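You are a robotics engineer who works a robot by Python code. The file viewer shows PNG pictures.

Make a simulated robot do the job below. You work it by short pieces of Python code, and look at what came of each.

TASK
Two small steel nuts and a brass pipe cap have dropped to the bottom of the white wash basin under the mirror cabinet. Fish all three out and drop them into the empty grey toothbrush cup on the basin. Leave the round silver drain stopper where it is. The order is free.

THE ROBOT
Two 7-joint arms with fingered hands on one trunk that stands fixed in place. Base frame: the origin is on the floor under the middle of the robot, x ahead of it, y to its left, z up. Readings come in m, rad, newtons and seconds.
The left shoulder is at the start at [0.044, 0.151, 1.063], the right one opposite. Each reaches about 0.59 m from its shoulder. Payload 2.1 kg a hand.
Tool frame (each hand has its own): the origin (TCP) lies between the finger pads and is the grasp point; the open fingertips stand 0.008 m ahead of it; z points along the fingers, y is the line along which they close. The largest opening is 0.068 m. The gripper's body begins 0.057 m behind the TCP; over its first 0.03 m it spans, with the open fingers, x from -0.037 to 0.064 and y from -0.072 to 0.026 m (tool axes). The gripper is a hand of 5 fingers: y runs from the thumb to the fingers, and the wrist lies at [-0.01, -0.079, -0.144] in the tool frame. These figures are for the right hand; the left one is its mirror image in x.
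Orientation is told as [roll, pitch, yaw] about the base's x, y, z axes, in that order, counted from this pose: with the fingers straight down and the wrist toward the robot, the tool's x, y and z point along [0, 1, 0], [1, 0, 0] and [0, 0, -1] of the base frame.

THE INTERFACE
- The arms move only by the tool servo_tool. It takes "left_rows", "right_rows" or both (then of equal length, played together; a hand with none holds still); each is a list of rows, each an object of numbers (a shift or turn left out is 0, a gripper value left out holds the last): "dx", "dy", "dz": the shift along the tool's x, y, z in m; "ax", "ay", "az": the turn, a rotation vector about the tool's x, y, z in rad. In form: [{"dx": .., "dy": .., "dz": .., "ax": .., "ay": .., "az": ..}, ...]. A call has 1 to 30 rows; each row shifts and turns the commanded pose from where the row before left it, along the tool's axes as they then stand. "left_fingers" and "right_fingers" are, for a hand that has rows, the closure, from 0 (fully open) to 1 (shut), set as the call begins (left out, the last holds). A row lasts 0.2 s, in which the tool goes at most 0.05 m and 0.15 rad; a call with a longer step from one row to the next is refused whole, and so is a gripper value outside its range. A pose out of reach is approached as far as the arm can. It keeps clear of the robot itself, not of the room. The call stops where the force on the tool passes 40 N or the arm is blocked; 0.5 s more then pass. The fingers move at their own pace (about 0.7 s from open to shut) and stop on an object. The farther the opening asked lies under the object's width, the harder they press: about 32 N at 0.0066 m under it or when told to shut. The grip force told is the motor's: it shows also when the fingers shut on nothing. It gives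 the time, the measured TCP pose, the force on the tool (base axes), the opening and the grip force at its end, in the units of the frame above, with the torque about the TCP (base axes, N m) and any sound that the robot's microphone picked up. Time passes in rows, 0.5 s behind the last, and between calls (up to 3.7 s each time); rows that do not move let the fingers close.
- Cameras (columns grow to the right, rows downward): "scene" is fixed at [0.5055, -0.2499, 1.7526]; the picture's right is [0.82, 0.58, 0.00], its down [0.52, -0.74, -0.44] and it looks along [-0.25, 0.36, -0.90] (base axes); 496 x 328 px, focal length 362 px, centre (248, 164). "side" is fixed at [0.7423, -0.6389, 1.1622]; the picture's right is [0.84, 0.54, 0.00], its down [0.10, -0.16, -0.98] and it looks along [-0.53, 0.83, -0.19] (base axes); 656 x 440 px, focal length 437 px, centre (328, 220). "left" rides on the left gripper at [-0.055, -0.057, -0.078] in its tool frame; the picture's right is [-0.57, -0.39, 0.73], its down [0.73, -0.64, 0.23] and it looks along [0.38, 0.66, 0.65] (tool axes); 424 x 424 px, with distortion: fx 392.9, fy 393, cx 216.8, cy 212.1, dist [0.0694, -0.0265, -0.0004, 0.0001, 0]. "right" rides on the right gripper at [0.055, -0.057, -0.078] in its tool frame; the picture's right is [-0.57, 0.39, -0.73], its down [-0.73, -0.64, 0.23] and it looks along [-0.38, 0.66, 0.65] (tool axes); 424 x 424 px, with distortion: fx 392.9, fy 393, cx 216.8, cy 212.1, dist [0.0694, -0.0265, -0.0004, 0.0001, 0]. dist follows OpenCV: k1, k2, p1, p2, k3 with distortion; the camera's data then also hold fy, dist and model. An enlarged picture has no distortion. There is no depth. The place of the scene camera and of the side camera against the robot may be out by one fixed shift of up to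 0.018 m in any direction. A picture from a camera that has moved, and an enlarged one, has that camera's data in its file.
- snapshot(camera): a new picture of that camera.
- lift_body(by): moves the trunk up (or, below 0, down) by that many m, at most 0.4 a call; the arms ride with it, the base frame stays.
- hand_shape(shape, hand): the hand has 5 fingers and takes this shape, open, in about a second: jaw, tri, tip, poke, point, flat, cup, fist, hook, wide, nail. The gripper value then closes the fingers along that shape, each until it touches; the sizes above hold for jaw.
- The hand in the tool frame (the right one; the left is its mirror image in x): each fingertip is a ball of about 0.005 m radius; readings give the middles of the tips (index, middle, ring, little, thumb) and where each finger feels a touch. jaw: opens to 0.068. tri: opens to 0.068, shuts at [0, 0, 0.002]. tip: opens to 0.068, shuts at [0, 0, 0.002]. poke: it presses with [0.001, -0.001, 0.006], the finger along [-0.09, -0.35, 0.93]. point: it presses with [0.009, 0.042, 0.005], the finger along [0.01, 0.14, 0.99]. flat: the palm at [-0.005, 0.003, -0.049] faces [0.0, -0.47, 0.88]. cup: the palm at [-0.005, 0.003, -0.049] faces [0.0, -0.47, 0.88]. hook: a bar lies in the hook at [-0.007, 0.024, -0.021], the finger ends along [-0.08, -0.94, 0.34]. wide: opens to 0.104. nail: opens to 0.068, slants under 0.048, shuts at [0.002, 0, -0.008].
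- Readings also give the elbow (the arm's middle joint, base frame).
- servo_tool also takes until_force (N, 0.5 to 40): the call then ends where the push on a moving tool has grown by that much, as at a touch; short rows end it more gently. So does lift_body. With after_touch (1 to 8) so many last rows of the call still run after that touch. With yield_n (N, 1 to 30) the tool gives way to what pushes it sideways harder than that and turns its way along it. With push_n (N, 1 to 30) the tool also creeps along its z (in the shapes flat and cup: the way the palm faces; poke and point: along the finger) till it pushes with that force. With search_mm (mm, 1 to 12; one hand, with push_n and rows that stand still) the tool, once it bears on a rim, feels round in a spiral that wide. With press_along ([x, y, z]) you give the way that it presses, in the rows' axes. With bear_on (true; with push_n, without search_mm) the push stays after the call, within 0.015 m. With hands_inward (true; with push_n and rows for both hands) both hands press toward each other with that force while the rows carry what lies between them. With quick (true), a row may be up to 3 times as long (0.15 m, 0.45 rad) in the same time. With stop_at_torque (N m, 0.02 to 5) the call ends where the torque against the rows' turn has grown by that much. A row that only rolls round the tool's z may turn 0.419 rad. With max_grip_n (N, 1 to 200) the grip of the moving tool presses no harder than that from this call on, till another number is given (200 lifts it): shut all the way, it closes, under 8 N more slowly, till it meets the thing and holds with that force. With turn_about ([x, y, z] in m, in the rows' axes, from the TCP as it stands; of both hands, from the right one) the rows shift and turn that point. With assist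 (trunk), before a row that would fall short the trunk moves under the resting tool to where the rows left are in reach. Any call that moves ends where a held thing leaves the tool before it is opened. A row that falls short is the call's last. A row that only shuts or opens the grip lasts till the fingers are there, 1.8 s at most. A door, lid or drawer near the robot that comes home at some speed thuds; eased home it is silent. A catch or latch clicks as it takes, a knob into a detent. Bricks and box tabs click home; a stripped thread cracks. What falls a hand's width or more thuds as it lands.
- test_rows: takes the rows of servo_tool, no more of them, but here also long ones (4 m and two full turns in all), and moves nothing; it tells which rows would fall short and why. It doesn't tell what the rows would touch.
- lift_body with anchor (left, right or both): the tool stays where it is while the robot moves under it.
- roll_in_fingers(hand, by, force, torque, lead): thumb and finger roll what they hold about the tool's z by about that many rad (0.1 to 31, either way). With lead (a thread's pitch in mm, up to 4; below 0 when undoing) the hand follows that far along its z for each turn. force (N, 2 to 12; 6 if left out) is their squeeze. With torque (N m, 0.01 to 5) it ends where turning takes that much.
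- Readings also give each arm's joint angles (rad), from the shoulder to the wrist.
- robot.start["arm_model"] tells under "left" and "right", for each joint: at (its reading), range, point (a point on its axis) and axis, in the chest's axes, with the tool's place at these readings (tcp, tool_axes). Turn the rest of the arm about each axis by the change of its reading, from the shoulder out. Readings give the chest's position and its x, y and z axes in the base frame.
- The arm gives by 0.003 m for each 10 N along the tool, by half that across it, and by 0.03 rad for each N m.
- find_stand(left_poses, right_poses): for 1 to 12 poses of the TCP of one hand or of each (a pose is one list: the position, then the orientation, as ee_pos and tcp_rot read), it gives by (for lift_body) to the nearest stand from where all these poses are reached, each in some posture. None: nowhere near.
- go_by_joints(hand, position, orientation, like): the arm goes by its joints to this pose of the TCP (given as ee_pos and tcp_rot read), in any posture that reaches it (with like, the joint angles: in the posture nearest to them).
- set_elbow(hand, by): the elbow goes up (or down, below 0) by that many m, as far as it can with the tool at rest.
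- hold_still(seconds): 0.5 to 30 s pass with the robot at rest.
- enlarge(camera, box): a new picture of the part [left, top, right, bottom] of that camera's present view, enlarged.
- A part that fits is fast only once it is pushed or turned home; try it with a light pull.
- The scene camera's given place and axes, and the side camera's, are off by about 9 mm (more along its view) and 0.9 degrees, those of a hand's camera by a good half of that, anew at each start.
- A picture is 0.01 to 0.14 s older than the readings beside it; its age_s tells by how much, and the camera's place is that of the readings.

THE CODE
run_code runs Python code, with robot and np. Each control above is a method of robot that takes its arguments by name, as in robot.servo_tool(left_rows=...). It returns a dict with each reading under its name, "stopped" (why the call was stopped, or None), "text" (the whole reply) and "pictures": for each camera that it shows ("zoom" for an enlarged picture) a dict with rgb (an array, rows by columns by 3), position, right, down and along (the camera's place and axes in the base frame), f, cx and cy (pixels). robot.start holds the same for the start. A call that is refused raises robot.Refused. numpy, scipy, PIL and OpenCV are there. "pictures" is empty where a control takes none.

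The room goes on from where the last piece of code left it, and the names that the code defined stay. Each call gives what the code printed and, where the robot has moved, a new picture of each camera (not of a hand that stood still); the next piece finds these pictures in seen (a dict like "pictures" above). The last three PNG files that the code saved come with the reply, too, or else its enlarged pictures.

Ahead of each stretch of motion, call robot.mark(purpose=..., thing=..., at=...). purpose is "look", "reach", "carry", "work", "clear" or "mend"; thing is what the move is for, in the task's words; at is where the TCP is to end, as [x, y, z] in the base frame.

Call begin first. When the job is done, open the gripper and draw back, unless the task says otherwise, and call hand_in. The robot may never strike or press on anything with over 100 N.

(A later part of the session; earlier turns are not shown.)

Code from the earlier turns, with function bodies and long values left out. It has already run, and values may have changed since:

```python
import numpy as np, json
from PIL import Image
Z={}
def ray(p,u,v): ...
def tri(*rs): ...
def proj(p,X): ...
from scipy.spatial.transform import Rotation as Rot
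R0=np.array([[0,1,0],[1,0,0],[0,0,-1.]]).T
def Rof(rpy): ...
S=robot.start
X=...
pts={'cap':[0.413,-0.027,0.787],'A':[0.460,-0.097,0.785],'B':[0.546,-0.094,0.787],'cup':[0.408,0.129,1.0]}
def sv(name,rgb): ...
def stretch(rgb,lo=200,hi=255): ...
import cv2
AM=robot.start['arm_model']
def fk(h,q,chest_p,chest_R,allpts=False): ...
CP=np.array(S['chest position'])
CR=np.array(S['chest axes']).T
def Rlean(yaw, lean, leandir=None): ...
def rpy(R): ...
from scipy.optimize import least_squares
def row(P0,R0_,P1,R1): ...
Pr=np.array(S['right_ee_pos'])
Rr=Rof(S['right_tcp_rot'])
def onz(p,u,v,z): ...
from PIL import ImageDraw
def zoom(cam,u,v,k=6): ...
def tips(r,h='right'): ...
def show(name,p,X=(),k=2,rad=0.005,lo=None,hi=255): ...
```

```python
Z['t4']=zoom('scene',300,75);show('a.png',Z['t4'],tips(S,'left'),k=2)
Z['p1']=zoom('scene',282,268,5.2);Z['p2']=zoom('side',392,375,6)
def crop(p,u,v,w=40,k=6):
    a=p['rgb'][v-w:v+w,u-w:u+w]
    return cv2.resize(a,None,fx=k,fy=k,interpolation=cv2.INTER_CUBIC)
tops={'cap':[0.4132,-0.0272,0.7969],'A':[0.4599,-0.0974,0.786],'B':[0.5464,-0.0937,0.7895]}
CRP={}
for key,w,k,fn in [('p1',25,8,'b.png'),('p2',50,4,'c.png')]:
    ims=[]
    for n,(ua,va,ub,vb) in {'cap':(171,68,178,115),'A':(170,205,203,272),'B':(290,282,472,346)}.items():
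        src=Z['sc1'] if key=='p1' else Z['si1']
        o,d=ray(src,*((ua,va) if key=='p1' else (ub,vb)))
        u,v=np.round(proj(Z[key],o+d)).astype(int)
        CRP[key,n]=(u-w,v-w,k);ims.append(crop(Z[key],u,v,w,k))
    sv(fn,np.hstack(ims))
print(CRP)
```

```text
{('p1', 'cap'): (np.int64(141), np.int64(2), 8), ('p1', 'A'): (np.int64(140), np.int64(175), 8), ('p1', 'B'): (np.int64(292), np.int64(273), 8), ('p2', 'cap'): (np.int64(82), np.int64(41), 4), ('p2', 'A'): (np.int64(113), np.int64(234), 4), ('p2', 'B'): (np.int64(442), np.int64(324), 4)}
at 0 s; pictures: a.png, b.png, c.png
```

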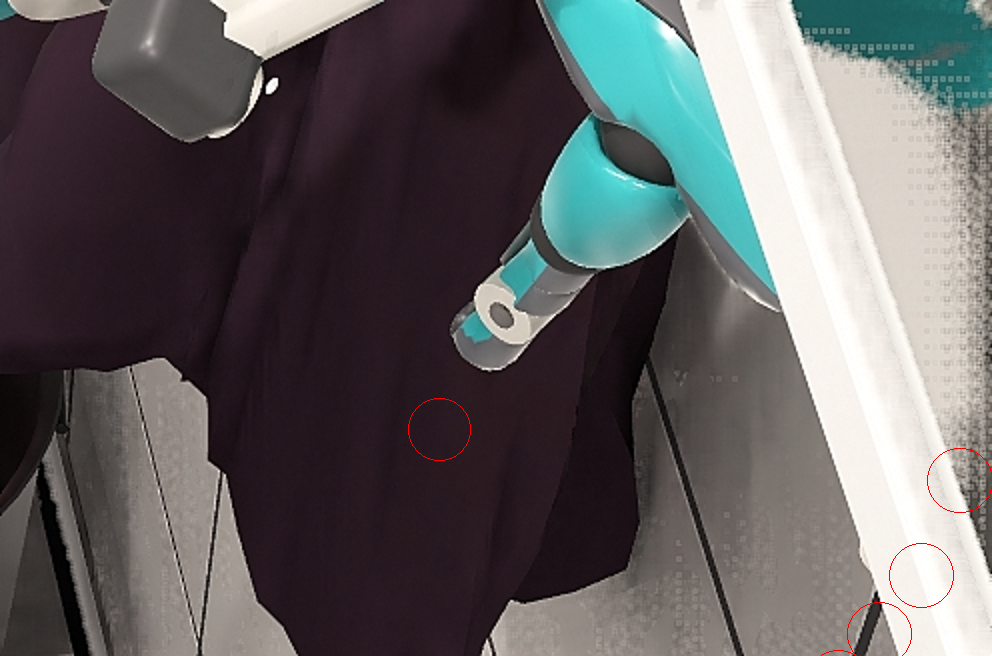

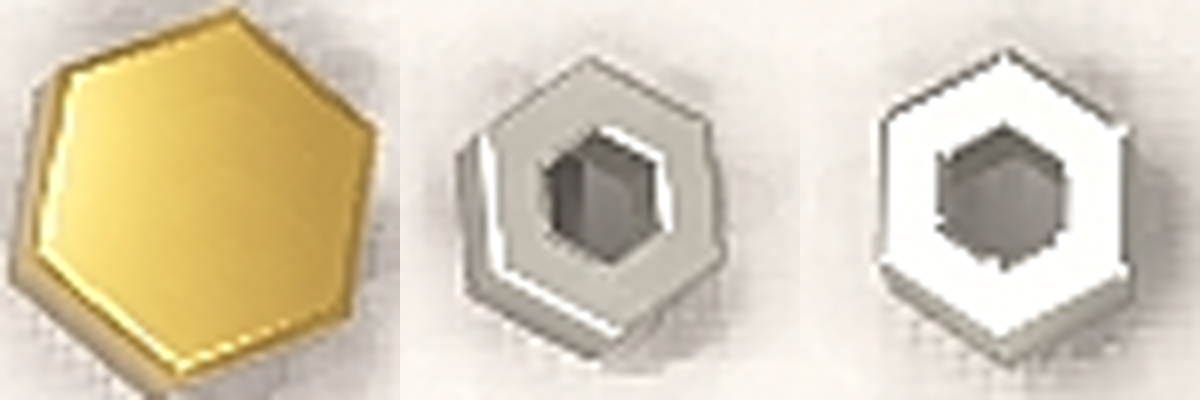

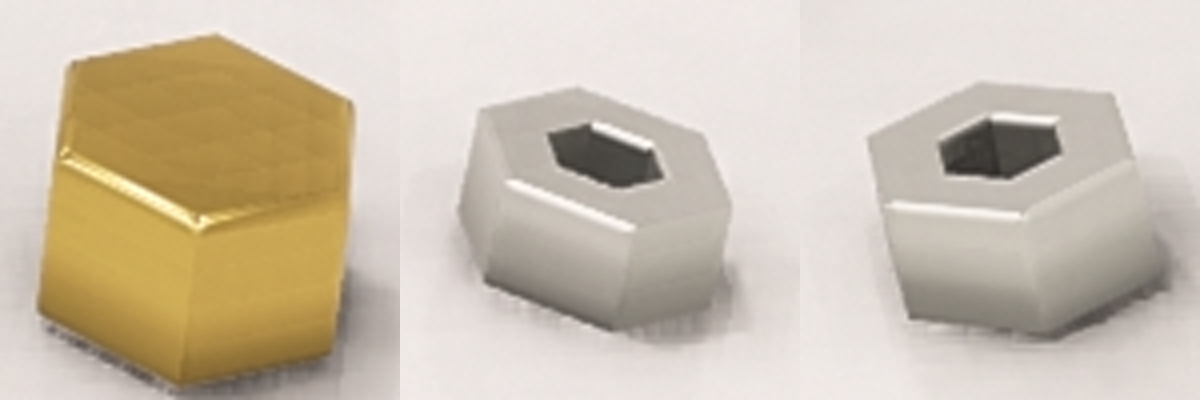

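```python
def corr(p,c):
    Rm=Rot.from_rotvec(c[3:6]).as_matrix()
    q=dict(p);q['position']=np.array(p['position'])+c[:3]
    for k in ['right','down','along']: q[k]=Rm@p[k]
    return q
TL=tips(S,'left');TR=tips(S,'right')
KN=[('side',Z['t1'],TL[4],np.array([371,385])/1.5,3),('side',Z['t1'],TL[0],np.array([692,375])/1.5,3),
('side',Z['t2'],TR[4],np.array([274,349])/1.5,4),('side',Z['t2'],TR[3],np.array([540,128])/1.5,4),('side',Z['t2'],TR[2],np.array([603,245])/1.5,4),('side',Z['t2'],TR[1],np.array([652,281])/1.5,4),('side',Z['t2'],TR[0],np.array([699,291])/1.5,4),
('scene',Z['t3'],TR[3],np.array([402,482])/2,5),('scene',Z['t3'],TR[2],np.array([490,447])/2,6),('scene',Z['t3'],TR[0],np.array([620,287])/2,6),('scene',Z['t4'],TL[4],np.array([489,339])/2,3)]
HX={('p1','cap'):([(233,8),(378,130),(350,315),(178,385),(32,255),(60,70)],{4:(10,272),5:(35,95),3:(155,398)}),
('p1','A'):([(190,55),(308,122),(325,258),(222,340),(96,275),(78,135)],{5:(55,158),4:(68,292),3:(197,362)}),
('p1','B'):([(207,48),(330,125),(328,270),(203,343),(80,263),(82,120)],{3:(205,370),4:(85,292),2:(330,298)}),
('p2','cap'):([(217,33),(355,103),(347,197),(198,232),(58,155),(70,62)],{4:(37,315),3:(178,392),2:(332,355)}),
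('p2','A'):([(177,87),(301,133),(332,205),(235,230),(105,187),(79,109)],{5:(57,210),4:(84,282),3:(213,330),2:(311,305)}),
('p2','B'):([(179,82),(314,93),(338,165),(226,220),(86,210),(67,135)],{4:(110,318),3:(247,333),2:(360,275)})}
def hexpts(x):
    c=x[:3];Rm=Rot.from_rotvec([x[3],x[4],0]).as_matrix()
    an=x[5]-np.arange(6)*np.pi/3
    top=np.array([c+Rm@np.array([x[6]*np.cos(a),x[6]*np.sin(a),0]) for a in an])
    return top,top-Rm[:,2]*x[7],Rm[:,2]
names=['cap','A','B']
MUT=[(Z['sc1'],(345,150),Z['si1'],(513,32),3),(Z['sc2'],(214.5,70.5),Z['si2'],(223,102),2),(Z['sc2'],(213,258),Z['si2'],(260,98),3)]
EXTRA=[]
def res(x):
    sh=x[:3];C={'scene':x[3:9].copy(),'side':x[9:15].copy()}
    r=list(sh/0.008)
    for c in C.values():
        r+=list(c[:3]/0.006)+list(c[3:]/0.009); c[:3]+=sh
    for cam,p,X,uv,s in KN: r+=list((proj(corr(p,C[cam]),X)-uv)/s)
    for i,n in enumerate(names):
        top,bot,_=hexpts(x[15+8*i:23+8*i])
        for key,cam in [('p1','scene'),('p2','side')]:
            p=corr(Z[key],C[cam]);u0,v0,k=CRP[key,n]
            t,b=HX[key,n]
            for j in range(6): r+=list((proj(p,top[j])-(np.array(t[j])/k+[u0,v0]))/0.8)
            for j,uv in b.items(): r+=list((proj(p,bot[j])-(np.array(uv)/k+[u0,v0]))/1.0)
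    for p1,a,p2,b,s in MUT:
        o1,d1=ray(corr(p1,C['scene']),*a);o2,d2=ray(corr(p2,C['side']),*b)
        n=np.cross(d1,d2);r.append((o1-o2)@n/np.linalg.norm(n)/(0.0007*s))
    return np.array(r)
x0=np.r_[np.zeros(15),np.concatenate([np.r_[tops[n],0,0,np.radians(125),0.01,0.01] for n in names])]
def solve():
    global X,CC,OBJ
    f=least_squares(res,x0,x_scale=0.01);X=f.x
    cov=np.linalg.inv(f.jac.T@f.jac);sd=np.sqrt(np.diag(cov))
    CC={'scene':X[3:9]+np.r_[X[:3],0,0,0],'side':X[9:15]+np.r_[X[:3],0,0,0]}
    print(CC,'rms',np.sqrt(np.mean(f.fun**2)))
    print('tips',f.fun[15:15+2*len(KN)].round(1))
    OBJ={}
    for i,n in enumerate(names):
        x=X[15+8*i:23+8*i];top,bot,nn=hexpts(x)
        OBJ[n]=dict(top=x[:3],n=nn,bot=x[:3]-nn*x[7],flat=(np.degrees(x[5])+30)%60,af=x[6]*3**.5,h=x[7],x=x)
        print(n,'top',x[:3],'sd',sd[15+8*i:18+8*i],'bot',OBJ[n]['bot'],'n',nn,'flat normal yaw',round(OBJ[n]['flat'],1),'AF',round(OBJ[n]['af'],4),'h',round(x[7],4))
solve()
def T2(a,ua,b,ub): return tri(ray(corr(Z[a],CC['scene']),*ua),ray(corr(Z[b],CC['side']),*ub))
for n,a,b in [('cup rim c',(214.5,70.5),(223,102)),('spout tip c',(180,277),(215,227)),('lever tip',(213,258),(260,98)),('tap top',(326,241),(458,95)),('tap base',(290,280),(445,378))]:
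    print(n,*T2('sc2',a,'si2',b))
print('stopper',T2('sc1',(250,178),'si1',(356,200)),T2('sc1',(248,185),'si1',(356,266)),'overflow',T2('sc1',(345,150),'si1',(513,32)))
```

```text
{'scene': array([-0.0028, -0.0088, -0.0191,  0.0054, -0.0037,  0.0039]), 'side': array([-0.0057,  0.0046, -0.0125, -0.0026,  0.006 ,  0.0079])} rms 0.4766557318332244
tips [ 0.7 -0.5 -1.   0.1  0.8  0.2  0.2  0.8  0.4 -0.4  0.3  0.6 -1.1 -0.9
  0.2  0.4  0.5  0.4 -0.9 -0.2 -0.2 -0.2]
cap top [ 0.4109 -0.036   0.792 ] sd [0.0023 0.0015 0.002 ] bot [ 0.409  -0.0351  0.7791] n [ 0.1397 -0.0632  0.9882] flat normal yaw 25.8 AF 0.0204 h 0.013
A top [ 0.4574 -0.1049  0.7814] sd [0.0024 0.0015 0.0022] bot [ 0.4565 -0.1058  0.7748] n [0.131  0.1375 0.9818] flat normal yaw 40.5 AF 0.0146 h 0.0067
B top [ 0.5421 -0.1007  0.7844] sd [0.0025 0.0016 0.0024] bot [ 0.5437 -0.1007  0.7778] n [-0.2289 -0.0019  0.9734] flat normal yaw 30.9 AF 0.0147 h 0.0068
cup rim c [0.4042 0.118  0.9846] [0.0001, 0.0001]
spout tip c [ 0.4841 -0.0678  0.966 ] [0.0001, 0.0001]
lever tip [ 0.4991 -0.0536  1.0262] [0.0006, 0.0006]
tap top [0.57   0.0155 1.0231] [0.0005, 0.0005]
tap base [0.5724 0.0139 0.8822] [0.0009, 0.0009]
stopper (array([ 0.4894, -0.065 ,  0.7931]), [0.0003, 0.0003]) (array([ 0.4901, -0.0649,  0.7705]), [0.0001, 0.0001]) overflow (array([ 0.5264, -0.0299,  0.8448]), [0.0004, 0.0004])
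at 0 s; pictures: none, as the robot has not moved
```

```python
def Rgrasp(n,yaw):
    z=-np.array(n)/np.linalg.norm(n);y=np.array([np.cos(np.radians(yaw)),np.sin(np.radians(yaw)),0]);y=y-z*(y@z);y/=np.linalg.norm(y)
    return np.column_stack([np.cross(y,z),y,z])
RNG=np.array(AM['right']['range'])
def swivel(pp):
    s,e,w=pp[1],pp[3],pp[5];a=(w-s)/np.linalg.norm(w-s);v=(e-s)-a*((e-s)@a)
    up=np.array([0,0,1.])-a*a[2];up/=np.linalg.norm(up);out=np.cross(a,up)
    return np.degrees(np.arctan2(v@up,v@out))  # 0: elbow out to the right, 90: up
def ik(P,R,q0,dz=0,sw=None,cp=None):
    cp=CP+[0.003,0,dz] if cp is None else cp
    def f(q):
        p,r,pp,_=fk('right',q,cp,CR,True)
        e=list((p-P)*100)+list(Rot.from_matrix(R.T@r).as_rotvec()*20)+list((q-q0)*0.01)
        if sw is not None:e.append((swivel(pp)-sw)*0.01)
        return e
    s=least_squares(f,np.clip(q0,RNG[:,0]+1e-3,RNG[:,1]-1e-3),bounds=(RNG[:,0],RNG[:,1]))
    p,r,pp,_=fk('right',s.x,cp,CR,True)
    return s.x,np.linalg.norm(p-P),pp
q0=np.array(S['right_joint angles'])
print('swivel now',swivel(fk('right',q0,CP,CR,True)[2]))
CUP=np.array([0.4042,0.118,0.9846])
G={'cap26':(OBJ['cap']['bot']+[0,0,.006],Rgrasp(OBJ['cap']['n'],25.8)),
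'A-19':(OBJ['A']['bot']+[0,0,.004],Rgrasp(OBJ['A']['n'],-19.5)),
'A40':(OBJ['A']['bot']+[0,0,.004],Rgrasp(OBJ['A']['n'],40.5)),
'B31':(OBJ['B']['bot']+[0,0,.004],Rgrasp(OBJ['B']['n'],30.9)),
'cup':(CUP,Rlean(30,12))}
for dz in [0,-0.08]:
  for n,(P,R) in G.items():
    for sw in [-30,0,30,60]:
        q,e,pp=ik(P,R,np.array([1.3,0.5,-1.4,1.0,-1.6,1.0,-2.6]),dz,sw)
        print(dz,n,sw,q.round(2),round(e,4),'el',pp[3].round(3),'wr',pp[5].round(3))
```

```text
swivel now -17.102542220670006
0 cap26 -30 [ 0.97  0.45 -1.08  1.46 -2.32  1.07 -2.7 ] 0.0 el [ 0.212 -0.224  0.939] wr [ 0.363 -0.088  0.934]
0 cap26 0 [ 1.34  0.51 -1.65  1.46 -2.1   0.78 -2.43] 0.0 el [ 0.237 -0.236  0.995] wr [ 0.363 -0.088  0.934]
0 cap26 30 [ 1.69  0.4  -2.21  1.46 -1.94  0.46 -2.16] 0.0 el [ 0.256 -0.216  1.051] wr [ 0.363 -0.088  0.934]
0 cap26 60 [ 1.87  0.21 -2.57  1.46 -1.93  0.21 -1.87] 0.0 el [ 0.263 -0.183  1.083] wr [ 0.363 -0.088  0.934]
0 A-19 -30 [ 1.09  0.26 -1.12  1.09 -2.78  1.4  -2.07] 0.0 el [ 0.233 -0.184  0.952] wr [ 0.398 -0.068  0.928]
0 A-19 0 [ 1.35  0.3  -1.65  1.09 -2.39  1.25 -1.83] 0.0 el [ 0.25  -0.192  0.992] wr [ 0.398 -0.068  0.928]
0 A-19 30 [ 1.6   0.22 -2.18  1.09 -2.03  1.02 -1.64] 0.0 el [ 0.263 -0.177  1.033] wr [ 0.398 -0.068  0.928]
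0 A-19 60 [ 1.75  0.07 -2.57  1.09 -1.72  0.81 -1.56] 0.0 el [ 0.266 -0.151  1.058] wr [ 0.398 -0.068  0.928]
0 A40 -30 [ 1.58  0.46 -2.06  1.18 -1.6   0.58 -3.  ] 0.011 el [ 0.25  -0.228  1.032] wr [ 0.402 -0.134  0.935]
0 A40 0 [ 1.59  0.46 -2.08  1.18 -1.58  0.57 -3.  ] 0.011 el [ 0.25  -0.227  1.034] wr [ 0.402 -0.134  0.935]
0 A40 30 [ 1.6   0.45 -2.1   1.18 -1.57  0.55 -3.  ] 0.0109 el [ 0.251 -0.226  1.036] wr [ 0.402 -0.134  0.935]
0 A40 60 [ 1.61  0.45 -2.12  1.18 -1.55  0.54 -3.  ] 0.0109 el [ 0.251 -0.225  1.037] wr [ 0.401 -0.134  0.935]
0 B31 -30 [ 1.44  0.29 -2.03  0.72 -1.63  0.18 -3.  ] 0.0153 el [ 0.254 -0.19   1.001] wr [ 0.427 -0.14   0.908]
0 B31 0 [ 1.45  0.28 -2.06  0.72 -1.6   0.17 -3.  ] 0.0153 el [ 0.254 -0.19   1.003] wr [ 0.427 -0.14   0.908]
0 B31 30 [ 1.46  0.28 -2.09  0.72 -1.57  0.15 -3.  ] 0.0153 el [ 0.255 -0.189  1.004] wr [ 0.427 -0.14   0.908]
0 B31 60 [ 1.47  0.27 -2.13  0.72 -1.54  0.14 -3.  ] 0.0153 el [ 0.255 -0.188  1.005] wr [ 0.427 -0.14   0.908]
0 cup -30 [ 1.45 -0.03 -1.08  1.5  -2.49  1.43 -2.37] 0.0 el [ 0.261 -0.122  1.026] wr [0.316 0.056 1.109]
0 cup 0 [ 1.78  0.07 -1.49  1.5  -2.19  1.16 -2.11] 0.0 el [ 0.265 -0.14   1.087] wr [0.316 0.056 1.109]
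0 cup 30 [ 2.12  0.02 -1.9   1.5  -1.92  0.84 -1.91] 0.0 el [ 0.248 -0.132  1.149] wr [0.316 0.056 1.109]
0 cup 60 [ 2.41 -0.15 -2.28  1.5  -1.65  0.48 -1.78] 0.0 el [ 0.216 -0.099  1.194] wr [0.316 0.056 1.109]
-0.08 cap26 -30 [ 1.14  0.49 -1.02  1.62 -2.2   1.31 -2.62] 0.0 el [ 0.228 -0.234  0.89 ] wr [ 0.363 -0.088  0.934]
-0.08 cap26 0 [ 1.55  0.58 -1.61  1.62 -1.94  0.97 -2.42] 0.0 el [ 0.241 -0.249  0.957] wr [ 0.363 -0.088  0.934]
-0.08 cap26 30 [ 1.94  0.46 -2.19  1.62 -1.69  0.59 -2.28] 0.0 el [ 0.247 -0.23   1.023] wr [ 0.363 -0.088  0.934]
-0.08 cap26 60 [ 2.16  0.25 -2.57  1.62 -1.39  0.27 -2.31] 0.0 el [ 0.246 -0.191  1.065] wr [ 0.363 -0.088  0.934]
-0.08 A-19 -30 [ 1.23  0.32 -1.07  1.3  -2.67  1.65 -2.12] 0.0 el [ 0.245 -0.199  0.901] wr [ 0.398 -0.068  0.928]
-0.08 A-19 0 [ 1.54  0.39 -1.61  1.3  -2.26  1.44 -1.86] 0.0 el [ 0.256 -0.211  0.954] wr [ 0.398 -0.068  0.928]
-0.08 A-19 30 [ 1.85  0.3  -2.14  1.3  -1.9   1.16 -1.7 ] 0.0 el [ 0.26  -0.195  1.007] wr [ 0.398 -0.068  0.928]
-0.08 A-19 60 [ 2.05  0.11 -2.57  1.3  -1.56  0.87 -1.65] 0.0 el [ 0.258 -0.161  1.042] wr [ 0.398 -0.068  0.928]
-0.08 A40 -30 [ 1.72  0.57 -1.88  1.33 -1.59  0.83 -3.  ] 0.0097 el [ 0.244 -0.247  0.985] wr [ 0.405 -0.134  0.934]
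-0.08 A40 0 [ 1.74  0.56 -1.91  1.33 -1.58  0.82 -3.  ] 0.0097 el [ 0.244 -0.247  0.987] wr [ 0.405 -0.134  0.934]
-0.08 A40 30 [ 1.75  0.56 -1.93  1.33 -1.56  0.81 -3.  ] 0.0097 el [ 0.244 -0.246  0.989] wr [ 0.405 -0.134  0.934]
-0.08 A40 60 [ 1.76  0.56 -1.95  1.33 -1.55  0.79 -3.  ] 0.0096 el [ 0.244 -0.246  0.991] wr [ 0.405 -0.134  0.934]
-0.08 B31 -30 [ 1.64  0.4  -1.94  0.94 -1.63  0.38 -3.  ] 0.008 el [ 0.256 -0.214  0.966] wr [ 0.437 -0.143  0.905]
-0.08 B31 0 [ 1.65  0.4  -1.98  0.94 -1.6   0.36 -3.  ] 0.008 el [ 0.256 -0.214  0.968] wr [ 0.437 -0.143  0.905]
-0.08 B31 30 [ 1.67  0.39 -2.02  0.94 -1.56  0.35 -3.  ] 0.008 el [ 0.257 -0.212  0.971] wr [ 0.437 -0.144  0.905]
-0.08 B31 60 [ 1.69  0.38 -2.06  0.94 -1.53  0.33 -3.  ] 0.008 el [ 0.257 -0.211  0.973] wr [ 0.437 -0.143  0.905]
-0.08 cup -30 [ 1.68 -0.11 -0.95  1.33 -2.35  1.54 -2.46] 0.0 el [ 0.261 -0.106  0.998] wr [0.316 0.056 1.109]
-0.08 cup 0 [ 1.96  0.01 -1.36  1.33 -1.98  1.26 -2.27] 0.0 el [ 0.255 -0.129  1.049] wr [0.316 0.056 1.109]
-0.08 cup 30 [ 2.27  0.01 -1.79  1.33 -1.61  0.94 -2.19] 0.0 el [ 0.231 -0.129  1.101] wr [0.316 0.056 1.109]
-0.08 cup 60 [ 2.55 -0.11 -2.2   1.33 -1.14  0.61 -2.28] 0.0 el [ 0.196 -0.105  1.138] wr [0.316 0.056 1.109]
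at 0 s; pictures: none, as the robot has not moved
```

```python
qn=np.array([1.6,0.4,-1.9,1.2,1.2,-0.8,0.5])
for dz in [-0.075]:
  for n,(P,R) in G.items():
    for sw in [0,30,60]:
        q,e,pp=ik(P,R,qn,dz,sw)
        print(dz,n,sw,q.round(2),round(e,4),'el',pp[3].round(3),'wr',pp[5].round(3))
for yaw in [10,15,20,25]:
    for sw in [0,30,60]:
        q,e,pp=ik(G['B31'][0],Rgrasp(OBJ['B']['n'],yaw),np.array([1.3,0.5,-1.4,1.0,-1.6,1.0,-2.6]),-0.075,sw);print(yaw,sw,q.round(2),round(e,4))
# cabinet edge and wall
print('cab corner',T2('sc5',(238,118),'si4',(228,133)))
for u,v in [(660,0),(760,260),(900,650)]:
    print([onz(corr(Z['sc6'],CC['scene']),u/2,v/2,z) for z in (1.28,1.3)])
Pp=np.array([0.385,-0.055,0.93]);Rp=G['cap26'][1]
q1,e,pp=ik(Pp,Rp,qn,0,30);print(q1,e)
for t in np.linspace(0,1,11):
    P,R,pp,_=fk('right',q0+(q1-q0)*t,CP,CR,True)
    print(round(t,1),P.round(3),'z',R[:,2].round(2),'cam',(P+R@[0.055,-0.057,-0.078]).round(3),'el',pp[3].round(3),'wr',pp[5].round(3))
```

```text
-0.075 cap26 0 [ 1.53  0.58 -1.61  1.62  1.19 -0.95  0.72] 0.0 el [ 0.241 -0.249  0.959] wr [ 0.363 -0.088  0.934]
-0.075 cap26 30 [ 1.93  0.46 -2.19  1.62  1.43 -0.58  0.87] 0.0 el [ 0.248 -0.229  1.025] wr [ 0.363 -0.088  0.934]
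-0.075 cap26 60 [ 2.14  0.25 -2.57  1.62  1.72 -0.26  0.87] 0.0 el [ 0.248 -0.191  1.066] wr [ 0.363 -0.088  0.934]
-0.075 A-19 0 [ 1.53  0.39 -1.61  1.29  0.87 -1.43  1.28] 0.0 el [ 0.256 -0.21   0.956] wr [ 0.398 -0.068  0.928]
-0.075 A-19 30 [ 1.84  0.3  -2.14  1.29  1.24 -1.15  1.45] 0.0 el [ 0.261 -0.194  1.009] wr [ 0.398 -0.068  0.928]
-0.075 A-19 60 [ 2.03  0.11 -2.57  1.29  1.57 -0.87  1.5 ] 0.0 el [ 0.259 -0.16   1.044] wr [ 0.398 -0.068  0.928]
-0.075 A40 0 [ 1.54  0.54 -1.57  1.15  1.51 -1.   -0.1 ] 0.0 el [ 0.245 -0.24   0.96 ] wr [ 0.422 -0.144  0.935]
-0.075 A40 30 [ 1.83  0.46 -2.16  1.15  2.   -0.71 -0.17] 0.0 el [ 0.251 -0.227  1.006] wr [ 0.422 -0.144  0.935]
-0.075 A40 60 [ 1.99  0.31 -2.57  1.15  2.53 -0.54 -0.41] 0.0 el [ 0.255 -0.203  1.034] wr [ 0.422 -0.144  0.935]
-0.075 B31 0 [ 1.48  0.34 -1.57  0.71  1.59 -0.54 -0.28] 0.0 el [ 0.257 -0.199  0.946] wr [ 0.45  -0.151  0.908]
-0.075 B31 30 [ 1.65  0.29 -2.12  0.71  2.2  -0.36 -0.41] 0.0 el [ 0.261 -0.193  0.97 ] wr [ 0.45  -0.151  0.908]
-0.075 B31 60 [ 1.75  0.21 -2.49  0.71  2.86 -0.29 -0.75] 0.0 el [ 0.264 -0.181  0.983] wr [ 0.45  -0.151  0.908]
-0.075 cup 0 [ 1.95  0.02 -1.37  1.35  1.15 -1.26  0.88] 0.0 el [ 0.256 -0.13   1.052] wr [0.316 0.056 1.109]
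-0.075 cup 30 [ 2.26  0.02 -1.79  1.35  1.51 -0.93  0.97] 0.0 el [ 0.232 -0.129  1.104] wr [0.316 0.056 1.109]
-0.075 cup 60 [ 2.54 -0.11 -2.2   1.35  1.98 -0.6   0.88] 0.0 el [ 0.197 -0.105  1.142] wr [0.316 0.056 1.109]
10 0 [ 1.47  0.37 -1.59  0.91 -2.21  0.62 -2.47] 0.0
10 30 [ 1.69  0.31 -2.14  0.91 -1.95  0.42 -2.24] 0.0
10 60 [ 1.83  0.18 -2.57  0.91 -1.71  0.22 -2.08] 0.0
15 0 [ 1.47  0.38 -1.58  0.88 -2.09  0.58 -2.65] 0.0
15 30 [ 1.69  0.32 -2.13  0.88 -1.79  0.36 -2.47] 0.0
15 60 [ 1.82  0.19 -2.57  0.88 -1.41  0.17 -2.45] 0.0
20 0 [ 1.47  0.37 -1.58  0.84 -1.95  0.55 -2.87] 0.0
20 30 [ 1.68  0.32 -2.13  0.84 -1.56  0.33 -2.78] 0.0
20 60 [ 1.81  0.2  -2.56  0.84 -0.95  0.16 -3.  ] 0.0001
25 0 [ 1.57  0.37 -1.83  0.84 -1.66  0.44 -3.  ] 0.0018
25 30 [ 1.63  0.35 -1.99  0.83 -1.52  0.37 -3.  ] 0.0017
25 60 [ 1.68  0.33 -2.13  0.84 -1.4   0.31 -3.  ] 0.002
cab corner (array([0.3385, 0.1445, 1.3189]), [0.002, 0.002])
[array([0.4706, 0.0387, 1.28  ]), array([0.472 , 0.0255, 1.3   ])]
[array([ 0.5551, -0.0389,  1.28  ]), array([ 0.5528, -0.0486,  1.3   ])]
[array([ 0.6531, -0.1333,  1.28  ]), array([ 0.6465, -0.1388,  1.3   ])]
[ 2.2061  0.6041 -2.2051  1.8354  1.617  -0.6801  0.7988] 7.008199982404193e-08
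0.0 [ 0.334 -0.165  1.278] z [ 0.  0. -1.] cam [ 0.277 -0.11   1.356] el [ 0.158 -0.198  1.245] wr [ 0.255 -0.175  1.422]
0.1 [ 0.36  -0.101  1.278] z [ 0.05  0.34 -0.94] cam [ 0.298 -0.076  1.366] el [ 0.167 -0.203  1.237] wr [ 0.274 -0.16   1.405]
0.2 [ 0.365 -0.038  1.28 ] z [-0.05  0.7  -0.72] cam [ 0.315 -0.053  1.379] el [ 0.176 -0.209  1.229] wr [ 0.293 -0.145  1.382]
0.3 [0.362 0.01  1.29 ] z [-0.19  0.93 -0.31] cam [ 0.34  -0.046  1.383] el [ 0.184 -0.215  1.22 ] wr [ 0.312 -0.133  1.355]
0.4 [0.366 0.037 1.302] z [-0.17  0.97  0.18] cam [ 0.378 -0.053  1.366] el [ 0.191 -0.221  1.211] wr [ 0.329 -0.122  1.322]
0.5 [0.391 0.043 1.302] z [0.12 0.82 0.55] cam [ 0.419 -0.064  1.315] el [ 0.197 -0.227  1.201] wr [ 0.343 -0.113  1.286]
0.6 [0.432 0.034 1.275] z [0.58 0.58 0.58] cam [ 0.44  -0.07   1.236] el [ 0.203 -0.233  1.19 ] wr [ 0.353 -0.107  1.246]
0.7 [0.47  0.016 1.21 ] z [0.93 0.32 0.19] cam [ 0.427 -0.068  1.151] el [ 0.207 -0.239  1.18 ] wr [ 0.357 -0.104  1.204]
0.8 [ 0.482 -0.007  1.116] z [ 0.91  0.12 -0.41] cam [ 0.389 -0.058  1.084] el [ 0.211 -0.245  1.169] wr [ 0.356 -0.103  1.161]
0.9 [ 0.452 -0.031  1.014] z [ 0.47  0.03 -0.88] cam [ 0.347 -0.045  1.045] el [ 0.214 -0.251  1.158] wr [ 0.349 -0.105  1.119]
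1.0 [ 0.382 -0.055  0.93 ] z [-0.14  0.06 -0.99] cam [ 0.318 -0.036  1.019] el [ 0.216 -0.258  1.147] wr [ 0.336 -0.108  1.079]
at 0 s; pictures: none, as the robot has not moved
```

```python
qc=np.array([1.6,0.4,-1.9,1.0,-1.8,0.5,-2.6])
def Rg2(n,yaw,roll=0,pitch=0):
    return Rgrasp(n,yaw)@Rot.from_euler('xy',np.radians([pitch,roll])).as_matrix()
for yaw in [20,25,30]:
  for roll in [-10,-5,0,5,10]:
    R=Rg2(OBJ['B']['n'],yaw,roll)
    for sw in [10,30]:
        q,e,pp=ik(G['B31'][0],R,qc,-0.07,sw)
        print(yaw,roll,sw,'z',R[:,2].round(2),q.round(2),round(e,4),'el',pp[3].round(3),'wr',pp[5].round(3),'cam',(G['B31'][0]+R@[0.055,-0.057,-0.078]).round(3))
```

```text
20 -10 10 z [ 0.28 -0.16 -0.95] [ 1.54  0.34 -1.78  0.92 -2.25  0.58 -2.51] 0.0 el [ 0.258 -0.2    0.958] wr [ 0.433 -0.114  0.903] cam [ 0.453 -0.057  0.83 ]
20 -10 30 z [ 0.28 -0.16 -0.95] [ 1.68  0.29 -2.14  0.92 -2.1   0.44 -2.33] 0.0 el [ 0.262 -0.192  0.981] wr [ 0.433 -0.114  0.903] cam [ 0.453 -0.057  0.83 ]
20 -5 10 z [ 0.26 -0.08 -0.96] [ 1.54  0.35 -1.77  0.88 -2.06  0.51 -2.64] 0.0 el [ 0.257 -0.203  0.958] wr [ 0.438 -0.126  0.905] cam [ 0.454 -0.063  0.836]
20 -5 30 z [ 0.26 -0.08 -0.96] [ 1.68  0.3  -2.13  0.88 -1.88  0.37 -2.5 ] 0.0 el [ 0.261 -0.195  0.98 ] wr [ 0.438 -0.126  0.905] cam [ 0.454 -0.063  0.836]
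20 0 10 z [ 0.23  0.   -0.97] [ 1.53  0.36 -1.76  0.83 -1.83  0.46 -2.83] 0.0 el [ 0.257 -0.204  0.958] wr [ 0.442 -0.138  0.906] cam [ 0.455 -0.069  0.841]
20 0 30 z [ 0.23  0.   -0.97] [ 1.66  0.31 -2.13  0.83 -1.55  0.32 -2.79] 0.0 el [ 0.261 -0.196  0.977] wr [ 0.442 -0.138  0.906] cam [ 0.455 -0.069  0.841]
20 5 10 z [ 0.2   0.08 -0.98] [ 1.54  0.37 -1.78  0.79 -1.58  0.43 -3.  ] 0.0014 el [ 0.256 -0.205  0.958] wr [ 0.444 -0.148  0.905] cam [ 0.456 -0.076  0.846]
20 5 30 z [ 0.2   0.08 -0.98] [ 1.58  0.35 -1.92  0.79 -1.47  0.38 -3.  ] 0.0015 el [ 0.258 -0.204  0.965] wr [ 0.444 -0.148  0.905] cam [ 0.456 -0.076  0.846]
20 10 10 z [ 0.17  0.16 -0.97] [ 1.51  0.41 -1.73  0.84 -1.57  0.43 -3.  ] 0.0067 el [ 0.253 -0.214  0.955] wr [ 0.441 -0.155  0.904] cam [ 0.458 -0.083  0.85 ]
20 10 30 z [ 0.17  0.16 -0.97] [ 1.53  0.41 -1.77  0.84 -1.54  0.41 -3.  ] 0.0067 el [ 0.254 -0.214  0.958] wr [ 0.441 -0.155  0.904] cam [ 0.458 -0.083  0.85 ]
25 -10 10 z [ 0.3  -0.15 -0.94] [ 1.54  0.36 -1.77  0.91 -2.15  0.52 -2.68] 0.0 el [ 0.257 -0.203  0.958] wr [ 0.435 -0.121  0.904] cam [ 0.45  -0.064  0.829]
25 -10 30 z [ 0.3  -0.15 -0.94] [ 1.68  0.3  -2.14  0.91 -1.99  0.38 -2.5 ] 0.0 el [ 0.261 -0.195  0.98 ] wr [ 0.435 -0.121  0.904] cam [ 0.45  -0.064  0.829]
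25 -5 10 z [ 0.26 -0.08 -0.96] [ 1.53  0.36 -1.77  0.85 -1.91  0.47 -2.86] 0.0 el [ 0.257 -0.203  0.958] wr [ 0.44  -0.133  0.906] cam [ 0.451 -0.07   0.835]
25 -5 30 z [ 0.26 -0.08 -0.96] [ 1.67  0.31 -2.13  0.85 -1.67  0.33 -2.78] 0.0 el [ 0.261 -0.196  0.978] wr [ 0.44  -0.133  0.906] cam [ 0.451 -0.07   0.835]
25 0 10 z [ 0.23  0.   -0.97] [ 1.58  0.36 -1.89  0.82 -1.61  0.4  -3.  ] 0.0019 el [ 0.258 -0.204  0.965] wr [ 0.442 -0.143  0.906] cam [ 0.453 -0.076  0.841]
25 0 30 z [ 0.23  0.   -0.97] [ 1.62  0.34 -1.99  0.82 -1.52  0.36 -3.  ] 0.0019 el [ 0.259 -0.202  0.97 ] wr [ 0.442 -0.143  0.906] cam [ 0.453 -0.076  0.841]
25 5 10 z [ 0.19  0.08 -0.98] [ 1.57  0.4  -1.86  0.87 -1.58  0.39 -3.  ] 0.0073 el [ 0.255 -0.213  0.964] wr [ 0.439 -0.149  0.906] cam [ 0.455 -0.082  0.846]
25 5 30 z [ 0.19  0.08 -0.98] [ 1.58  0.39 -1.89  0.87 -1.55  0.38 -3.  ] 0.0073 el [ 0.256 -0.212  0.966] wr [ 0.439 -0.149  0.905] cam [ 0.455 -0.082  0.846]
25 10 10 z [ 0.15  0.16 -0.98] [ 1.55  0.44 -1.79  0.91 -1.57  0.4  -3.  ] 0.0126 el [ 0.252 -0.22   0.961] wr [ 0.436 -0.154  0.905] cam [ 0.457 -0.089  0.85 ]
25 10 30 z [ 0.15  0.16 -0.98] [ 1.55  0.43 -1.81  0.91 -1.56  0.39 -3.  ] 0.0126 el [ 0.253 -0.22   0.962] wr [ 0.436 -0.154  0.905] cam [ 0.457 -0.089  0.85 ]
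30 -10 10 z [ 0.31 -0.15 -0.94] [ 1.53  0.36 -1.77  0.89 -2.01  0.47 -2.88] 0.0 el [ 0.257 -0.205  0.958] wr [ 0.437 -0.128  0.904] cam [ 0.447 -0.072  0.828]
30 -10 30 z [ 0.31 -0.15 -0.94] [ 1.68  0.31 -2.14  0.89 -1.82  0.33 -2.75] 0.0 el [ 0.261 -0.196  0.979] wr [ 0.437 -0.128  0.904] cam [ 0.447 -0.072  0.828]
30 -5 10 z [ 0.27 -0.07 -0.96] [ 1.62  0.35 -1.99  0.85 -1.65  0.36 -3.  ] 0.0018 el [ 0.259 -0.203  0.971] wr [ 0.44  -0.138  0.906] cam [ 0.449 -0.077  0.834]
30 -5 30 z [ 0.27 -0.07 -0.96] [ 1.66  0.33 -2.09  0.85 -1.56  0.32 -3.  ] 0.0017 el [ 0.26  -0.2    0.977] wr [ 0.44  -0.138  0.906] cam [ 0.449 -0.077  0.834]
30 0 10 z [ 0.23  0.   -0.97] [ 1.63  0.38 -1.99  0.9  -1.59  0.34 -3.  ] 0.0074 el [ 0.257 -0.21   0.973] wr [ 0.437 -0.143  0.906] cam [ 0.451 -0.083  0.84 ]
30 0 30 z [ 0.23  0.   -0.97] [ 1.64  0.38 -2.02  0.9  -1.56  0.33 -3.  ] 0.0074 el [ 0.257 -0.209  0.974] wr [ 0.437 -0.143  0.906] cam [ 0.451 -0.083  0.84 ]
30 5 10 z [ 0.18  0.08 -0.98] [ 1.61  0.42 -1.93  0.94 -1.58  0.35 -3.  ] 0.0129 el [ 0.254 -0.218  0.97 ] wr [ 0.434 -0.148  0.906] cam [ 0.453 -0.089  0.845]
30 5 30 z [ 0.18  0.08 -0.98] [ 1.62  0.42 -1.95  0.94 -1.56  0.34 -3.  ] 0.0129 el [ 0.255 -0.217  0.971] wr [ 0.434 -0.148  0.906] cam [ 0.453 -0.089  0.845]
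30 10 10 z [ 0.14  0.15 -0.98] [ 1.58  0.46 -1.86  0.97 -1.57  0.37 -3.  ] 0.0183 el [ 0.252 -0.224  0.966] wr [ 0.432 -0.152  0.905] cam [ 0.456 -0.095  0.85 ]
30 10 30 z [ 0.14  0.15 -0.98] [ 1.59  0.45 -1.87  0.97 -1.56  0.36 -3.  ] 0.0182 el [ 0.252 -0.224  0.967] wr [ 0.432 -0.152  0.905] cam [ 0.456 -0.095  0.85 ]
at 0 s; pictures: none, as the robot has not moved
```

```python
from scipy.spatial.transform import Slerp
from scipy.interpolate import CubicSpline, PchipInterpolator
LAST={'r':S}
def pose(r=None):
    r=r or LAST['r'];return np.array(r['right_ee_pos']),Rof(r['right_tcp_rot'])
def path(way,step=0.035,ang=0.11,n=None,start=None):
    P0,Ra=start or pose()
    Ps=np.array([P0]+[np.array(w[0],float) for w in way]);Rs=[Ra]+[w[1] for w in way]
    rr=Rot.from_matrix(np.array(Rs))
    seg=[max(np.linalg.norm(Ps[i+1]-Ps[i])/step,(rr[i].inv()*rr[i+1]).magnitude()/ang,1e-3) for i in range(len(way))]
    s=np.r_[0,np.cumsum(seg)]
    f=PchipInterpolator(s,Ps);sl=Slerp(s,rr)
    n=n or int(np.ceil(s[-1]+1.5))
    w=np.ones(n)
    if n>=4: w[0]=0.55;w[-1]=0.35;w[-2]=0.7
    t=np.r_[0,np.cumsum(w)];t=np.clip(t/t[-1]*s[-1],0,s[-1])
    PP=f(t);RR=sl(t).as_matrix()
    return [row(PP[i],RR[i],PP[i+1],RR[i+1]) for i in range(n)],PP,RR
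def rep(r):
    if 'right_ee_pos' in r: LAST['r']=r
    print(r['text']);return r
n=OBJ['cap']['n'];Rc=Rgrasp(n,25.8);Ph=OBJ['cap']['bot']+n*0.05
rows,PP,RR=path([([0.385,-0.075,0.97],Rc),(Ph,Rc)])
print(len(rows),Ph);t=robot.test_rows(right_rows=rows);print(t['text'])
if 'every row' in t['text']:
    robot.mark(purpose='reach',thing='brass pipe cap',at=[float(v) for v in OBJ['cap']['bot']+n*0.005])
    rep(robot.hand_shape(shape='nail',hand='right'))
    rows,PP,RR=path([([0.385,-0.075,0.97],Rc),(Ph,Rc)])
    rep(robot.servo_tool(right_rows=rows,right_fingers=0.52))
```

```text
16 [ 0.416  -0.0383  0.8285]
every row is in reach
right fingertips at the last pose, as now bent (base frame): [[0.445, -0.018, 0.822], [0.451, -0.027, 0.819], [0.456, -0.037, 0.821], [0.46, -0.048, 0.832], [0.379, -0.056, 0.83]]
time_s: 0.9
left_ee_pos: [0.3635, 0.1642, 1.1962]
left_tcp_rot: [-0.001, 0.002, 0.0]
left_ft_force: [0.9, -1.2, -0.3]
left_ft_torque: [0.03, 0.02, 0.01]
left_opening: 0.0679
left_finger_force: 0.2
left_shape: jaw
left_fingertips: [[-0.0049, 0.0377, 0.0025], [0.0069, 0.0383, 0.0026], [0.0182, 0.0388, -0.0004], [0.0283, 0.037, -0.0123], [0.0003, -0.0387, 0.0014]]
left_joint angles: [2.232, 0.62, -1.035, 1.299, 1.354, -2.014, 0.613]
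left_elbow: [0.1969, 0.2622, 1.1728]
right_ee_pos: [0.3379, -0.1646, 1.2794]
right_tcp_rot: [0.0, 0.001, -0.001]
right_ft_force: [0.7, -0.6, -0.2]
right_ft_torque: [0.03, 0.02, 0.0]
right_opening: 0.0676
right_finger_force: 0.1
right_shape: nail
right_fingertips: [[-0.0007, 0.0373, -0.0004], [-0.0065, -0.0021, -0.0277], [-0.0161, -0.0045, -0.0352], [-0.0235, -0.0058, -0.0356], [0.0007, -0.0386, -0.0018]]
right_joint angles: [2.658, 0.326, -1.363, 0.571, -1.663, 2.009, -2.883]
right_elbow: [0.1602, -0.1962, 1.2451]
trunk travel left (down, up): [-0.304, 0.6]
chest position: [0.0258, 0.0007, 1.0663]
chest axes: [[0.9942, 0.0, -0.1075], [-0.0001, 1.0, -0.0002], [0.1075, 0.0002, 0.9942]]
time_s: 5.2
left_ee_pos: [0.3636, 0.1641, 1.1962]
left_tcp_rot: [-0.001, 0.002, 0.0]
left_ft_force: [-0.3, -0.9, -0.7]
left_ft_torque: [0.02, 0.01, -0.02]
left_opening: 0.0679
left_finger_force: 0.0
left_shape: jaw
left_fingertips: [[-0.0049, 0.0377, 0.0025], [0.0069, 0.0383, 0.0026], [0.0182, 0.0388, -0.0004], [0.0283, 0.037, -0.0123], [0.0003, -0.0387, 0.0014]]
left_joint angles: [2.238, 0.616, -1.033, 1.293, 1.354, -2.016, 0.609]
left_elbow: [0.1989, 0.2569, 1.1756]
right_ee_pos: [0.4138, -0.0376, 0.8273]
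right_tcp_rot: [0.119, 0.097, 0.461]
right_ft_force: [-0.1, -0.2, -0.8]
right_ft_torque: [-0.01, -0.04, 0.0]
right_opening: 0.0326
right_finger_force: 0.2
right_shape: nail
right_fingertips: [[0.0001, 0.0216, -0.0068], [-0.0059, -0.0022, -0.0309], [-0.0159, -0.005, -0.0363], [-0.0235, -0.007, -0.0402], [0.0004, -0.0223, -0.0081]]
right_joint angles: [1.504, 0.546, -1.703, 1.529, -1.977, 0.831, -2.423]
right_elbow: [0.2396, -0.2402, 1.0264]
right joints allow a turn about the tool's z of: [1.92, -0.175]
trunk travel left (down, up): [-0.304, 0.6]
chest position: [0.0263, 0.0013, 1.0651]
chest axes: [[0.9941, 0.0, -0.1084], [0.0, 1.0, -0.0002], [0.1084, 0.0002, 0.9941]]
at 5 s; pictures: scene, right, side
```

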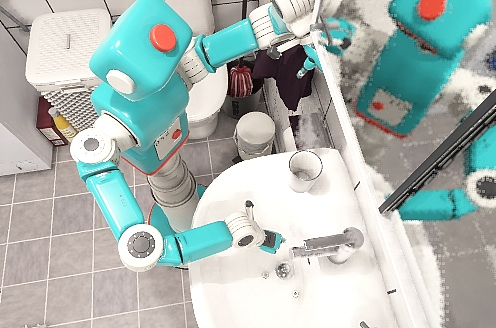

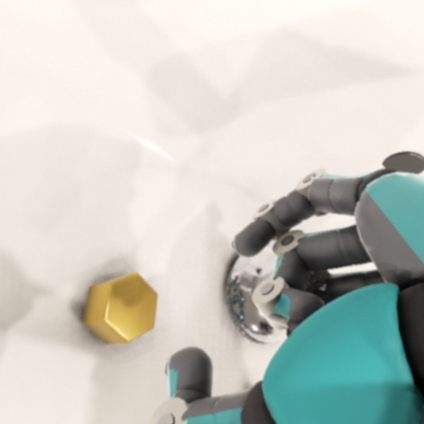

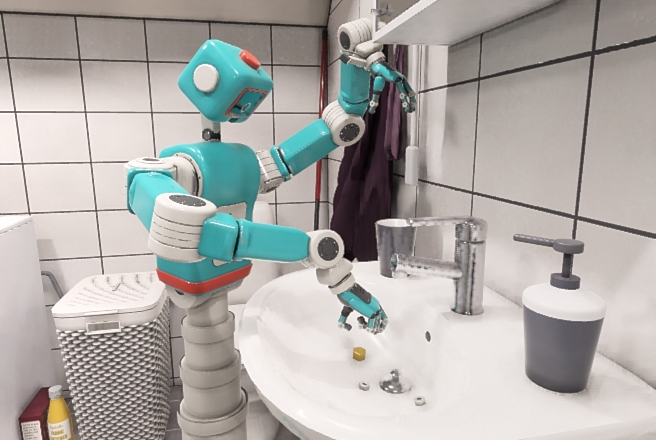

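```python
r=LAST['r'];TP=tips(r);print(np.array(TP))
Z['h1s']=zoom('side',362,330);p=corr(Z['h1s'],CC['side'])
top,bot,_=hexpts(OBJ['cap']['x'])
show('a.png',p,TP,k=1.5)
Z['h1r']=robot.enlarge(camera='right',box=[60,190,294,424])['pictures']['zoom']
print({k:v for k,v in Z['h1r'].items() if k!='rgb'})
def show2(name,p,X=(),Y=(),k=2,lo=None,hi=255):
    show(name,p,X,k,lo=lo,hi=hi);im=Image.open(name);d=ImageDraw.Draw(im)
    for y in Y:
        u,v=proj(p,y)*k;d.ellipse([u-2,v-2,u+2,v+2],fill=(0,0,255))
    im.save(name)
show2('b.png',Z['h1r'],TP,list(top),k=2)
Z['h1c']=zoom('scene',272,245);show2('c.png',corr(Z['h1c'],CC['scene']),TP,list(top),k=2)
H1=r
```

```text
[[ 0.434  -0.0284  0.8319]
 [ 0.4187 -0.0458  0.8574]
 [ 0.4212 -0.0563  0.8618]
 [ 0.4233 -0.0643  0.8649]
 [ 0.3949 -0.0476  0.8375]]
{'position': array([ 0.3508, -0.0181,  0.9171]), 'right': array([ 0.6911, -0.3808,  0.6144]), 'down': array([-0.2866, -0.9247, -0.2507]), 'along': array([ 0.6636, -0.0028, -0.7481]), 'f': 717.3, 'cx': 283.3, 'cy': 42.0, 'age_s': 0.032}
at 5 s; pictures: a.png, b.png, c.png
```

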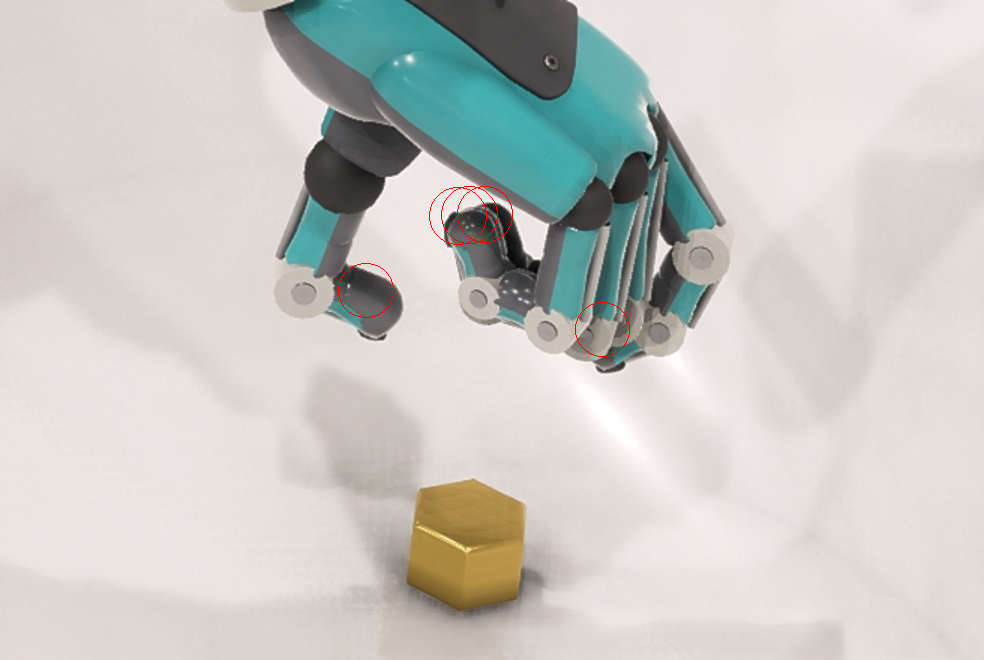

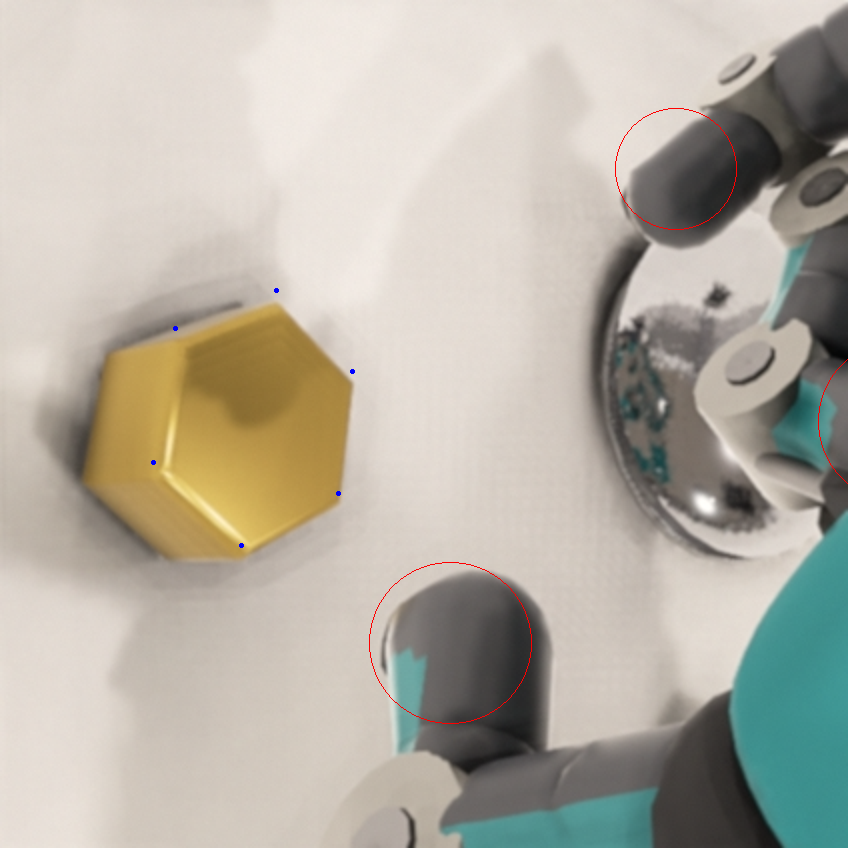

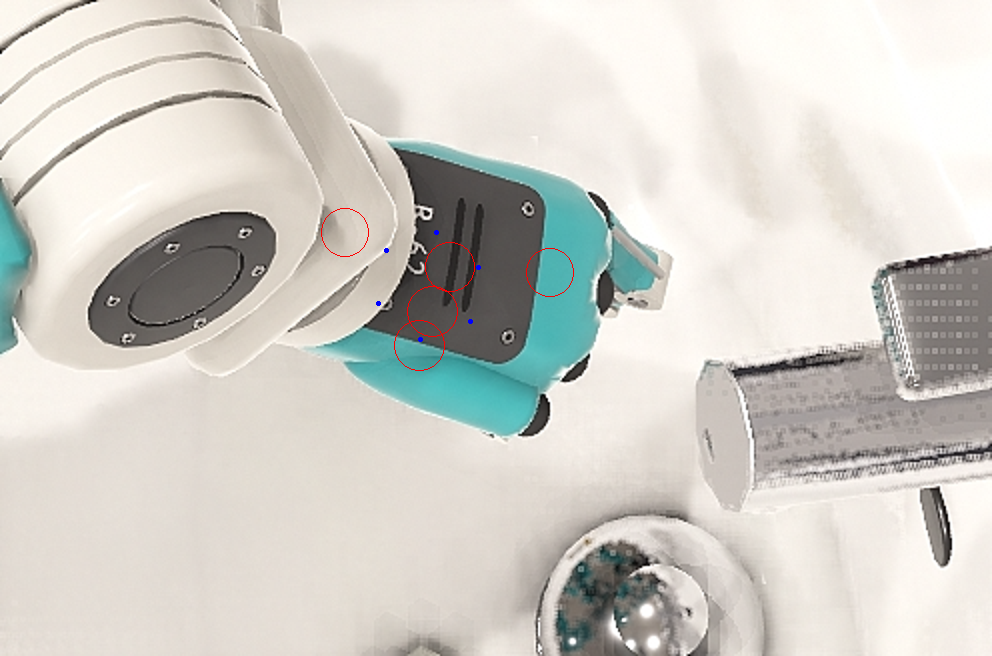

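```python
KN.append(('side',Z['h1s'],TP[4],np.array([376,305])/1.5,3))
KN.append(('side',Z['h1s'],TP[3],np.array([472,233])/1.5,4))
HV=[]  # hand views: (picture, reading, tips {idx:uv}, {obj:[uv]})
HV.append((Z['h1r'],H1,{0:np.array([686,188])/2,4:np.array([470,651])/2},{'cap':np.array([(279,302),(354,382),(339,502),(246,555),(160,470),(181,341)])/2}))
def hcorr(p,r,c,e=np.zeros(3)):
    P,R=pose(r);return corr(p,np.r_[R@c[:3]+e,R@c[3:]])
res0=res
def res2(x):
    r=list(res0(x[:39]));c=x[39:45];r+=list(c[:3]/0.004)+list(c[3:]/0.006)
    for j,(p,rd,tp,ob) in enumerate(HV):
        e=x[45+3*j:48+3*j];r+=list(e/0.0008)
        q=hcorr(p,rd,c,e);T=tips(rd)
        for i,uv in tp.items():
            z=(T[i]-q['position'])@q['along']
            r+=list((proj(q,T[i]+e)-uv)/(0.0007*q['f']/z))
        for n,uvs in ob.items():
            i=names.index(n);top,_,_=hexpts(x[15+8*i:23+8*i])
            pr=np.array([proj(q,t) for t in top])
            uvs=np.array(uvs)
            if len(uvs)==1: r+=list((pr.mean(0)-uvs[0])/2);continue
            off=uvs.mean(0)-pr.mean(0) if len(uvs)==6 else 0
            for uv in uvs:
                k=np.argmin(np.linalg.norm(pr+off-uv,axis=1));r+=list((pr[k]-uv)/(q['f']/450))
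    return np.array(r)
def solve2():
    global X2,CC,OBJ,HC
    xs=np.r_[X,np.zeros(6+3*len(HV))]
    f=least_squares(res2,xs,x_scale=0.01);X2=f.x
    sd=np.sqrt(np.diag(np.linalg.inv(f.jac.T@f.jac)))
    CC={'scene':X2[3:9]+np.r_[X2[:3],0,0,0],'side':X2[9:15]+np.r_[X2[:3],0,0,0]};HC=X2[39:45]
    print('hand',HC,'e',X2[45:],'rms',np.sqrt(np.mean(f.fun**2)),'max',np.abs(f.fun).max())
    for i,n in enumerate(names):
        x=X2[15+8*i:23+8*i];top,bot,nn=hexpts(x)
        OBJ[n]=dict(top=x[:3],n=nn,bot=x[:3]-nn*x[7],flat=(np.degrees(x[5])+30)%60,af=x[6]*3**.5,h=x[7],x=x)
        print(n,'top',x[:3],'sd',sd[15+8*i:18+8*i],'bot',OBJ[n]['bot'],'n',nn,'flat',round(OBJ[n]['flat'],1),'AF',round(OBJ[n]['af'],4),'h',round(x[7],4))
solve2()
P,R=pose();print('cap bottom in tool',R.T@(OBJ['cap']['bot']-P),'top',R.T@(OBJ['cap']['top']-P))
print('cup',T2('sc2',(214.5,70.5),'si2',(223,102)))
```

```text
hand [ 0.0032 -0.0017 -0.002   0.0003 -0.0004 -0.0005] e [-0.0002 -0.0003  0.0001] rms 0.4737314316887765 max 1.633411483646462
cap top [ 0.4084 -0.0354  0.7938] sd [0.0007 0.0007 0.0007] bot [ 0.4065 -0.0345  0.781 ] n [ 0.1455 -0.0644  0.9873] flat 25.7 AF 0.0202 h 0.013
A top [ 0.4545 -0.1042  0.7833] sd [0.0007 0.0008 0.0008] bot [ 0.4536 -0.1051  0.7767] n [0.1344 0.1384 0.9812] flat 40.3 AF 0.0146 h 0.0067
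B top [ 0.5389 -0.1002  0.786 ] sd [0.0008 0.0009 0.0009] bot [ 0.5405 -0.1002  0.7794] n [-0.2261 -0.0001  0.9741] flat 30.7 AF 0.0147 h 0.0068
cap bottom in tool [ 0.0004 -0.0007  0.047 ] top [ 0.0004 -0.0006  0.034 ]
cup (array([0.4031, 0.1178, 0.9857]), [0.0001, 0.0001])
at 5 s; pictures: none, as the robot has not moved
```

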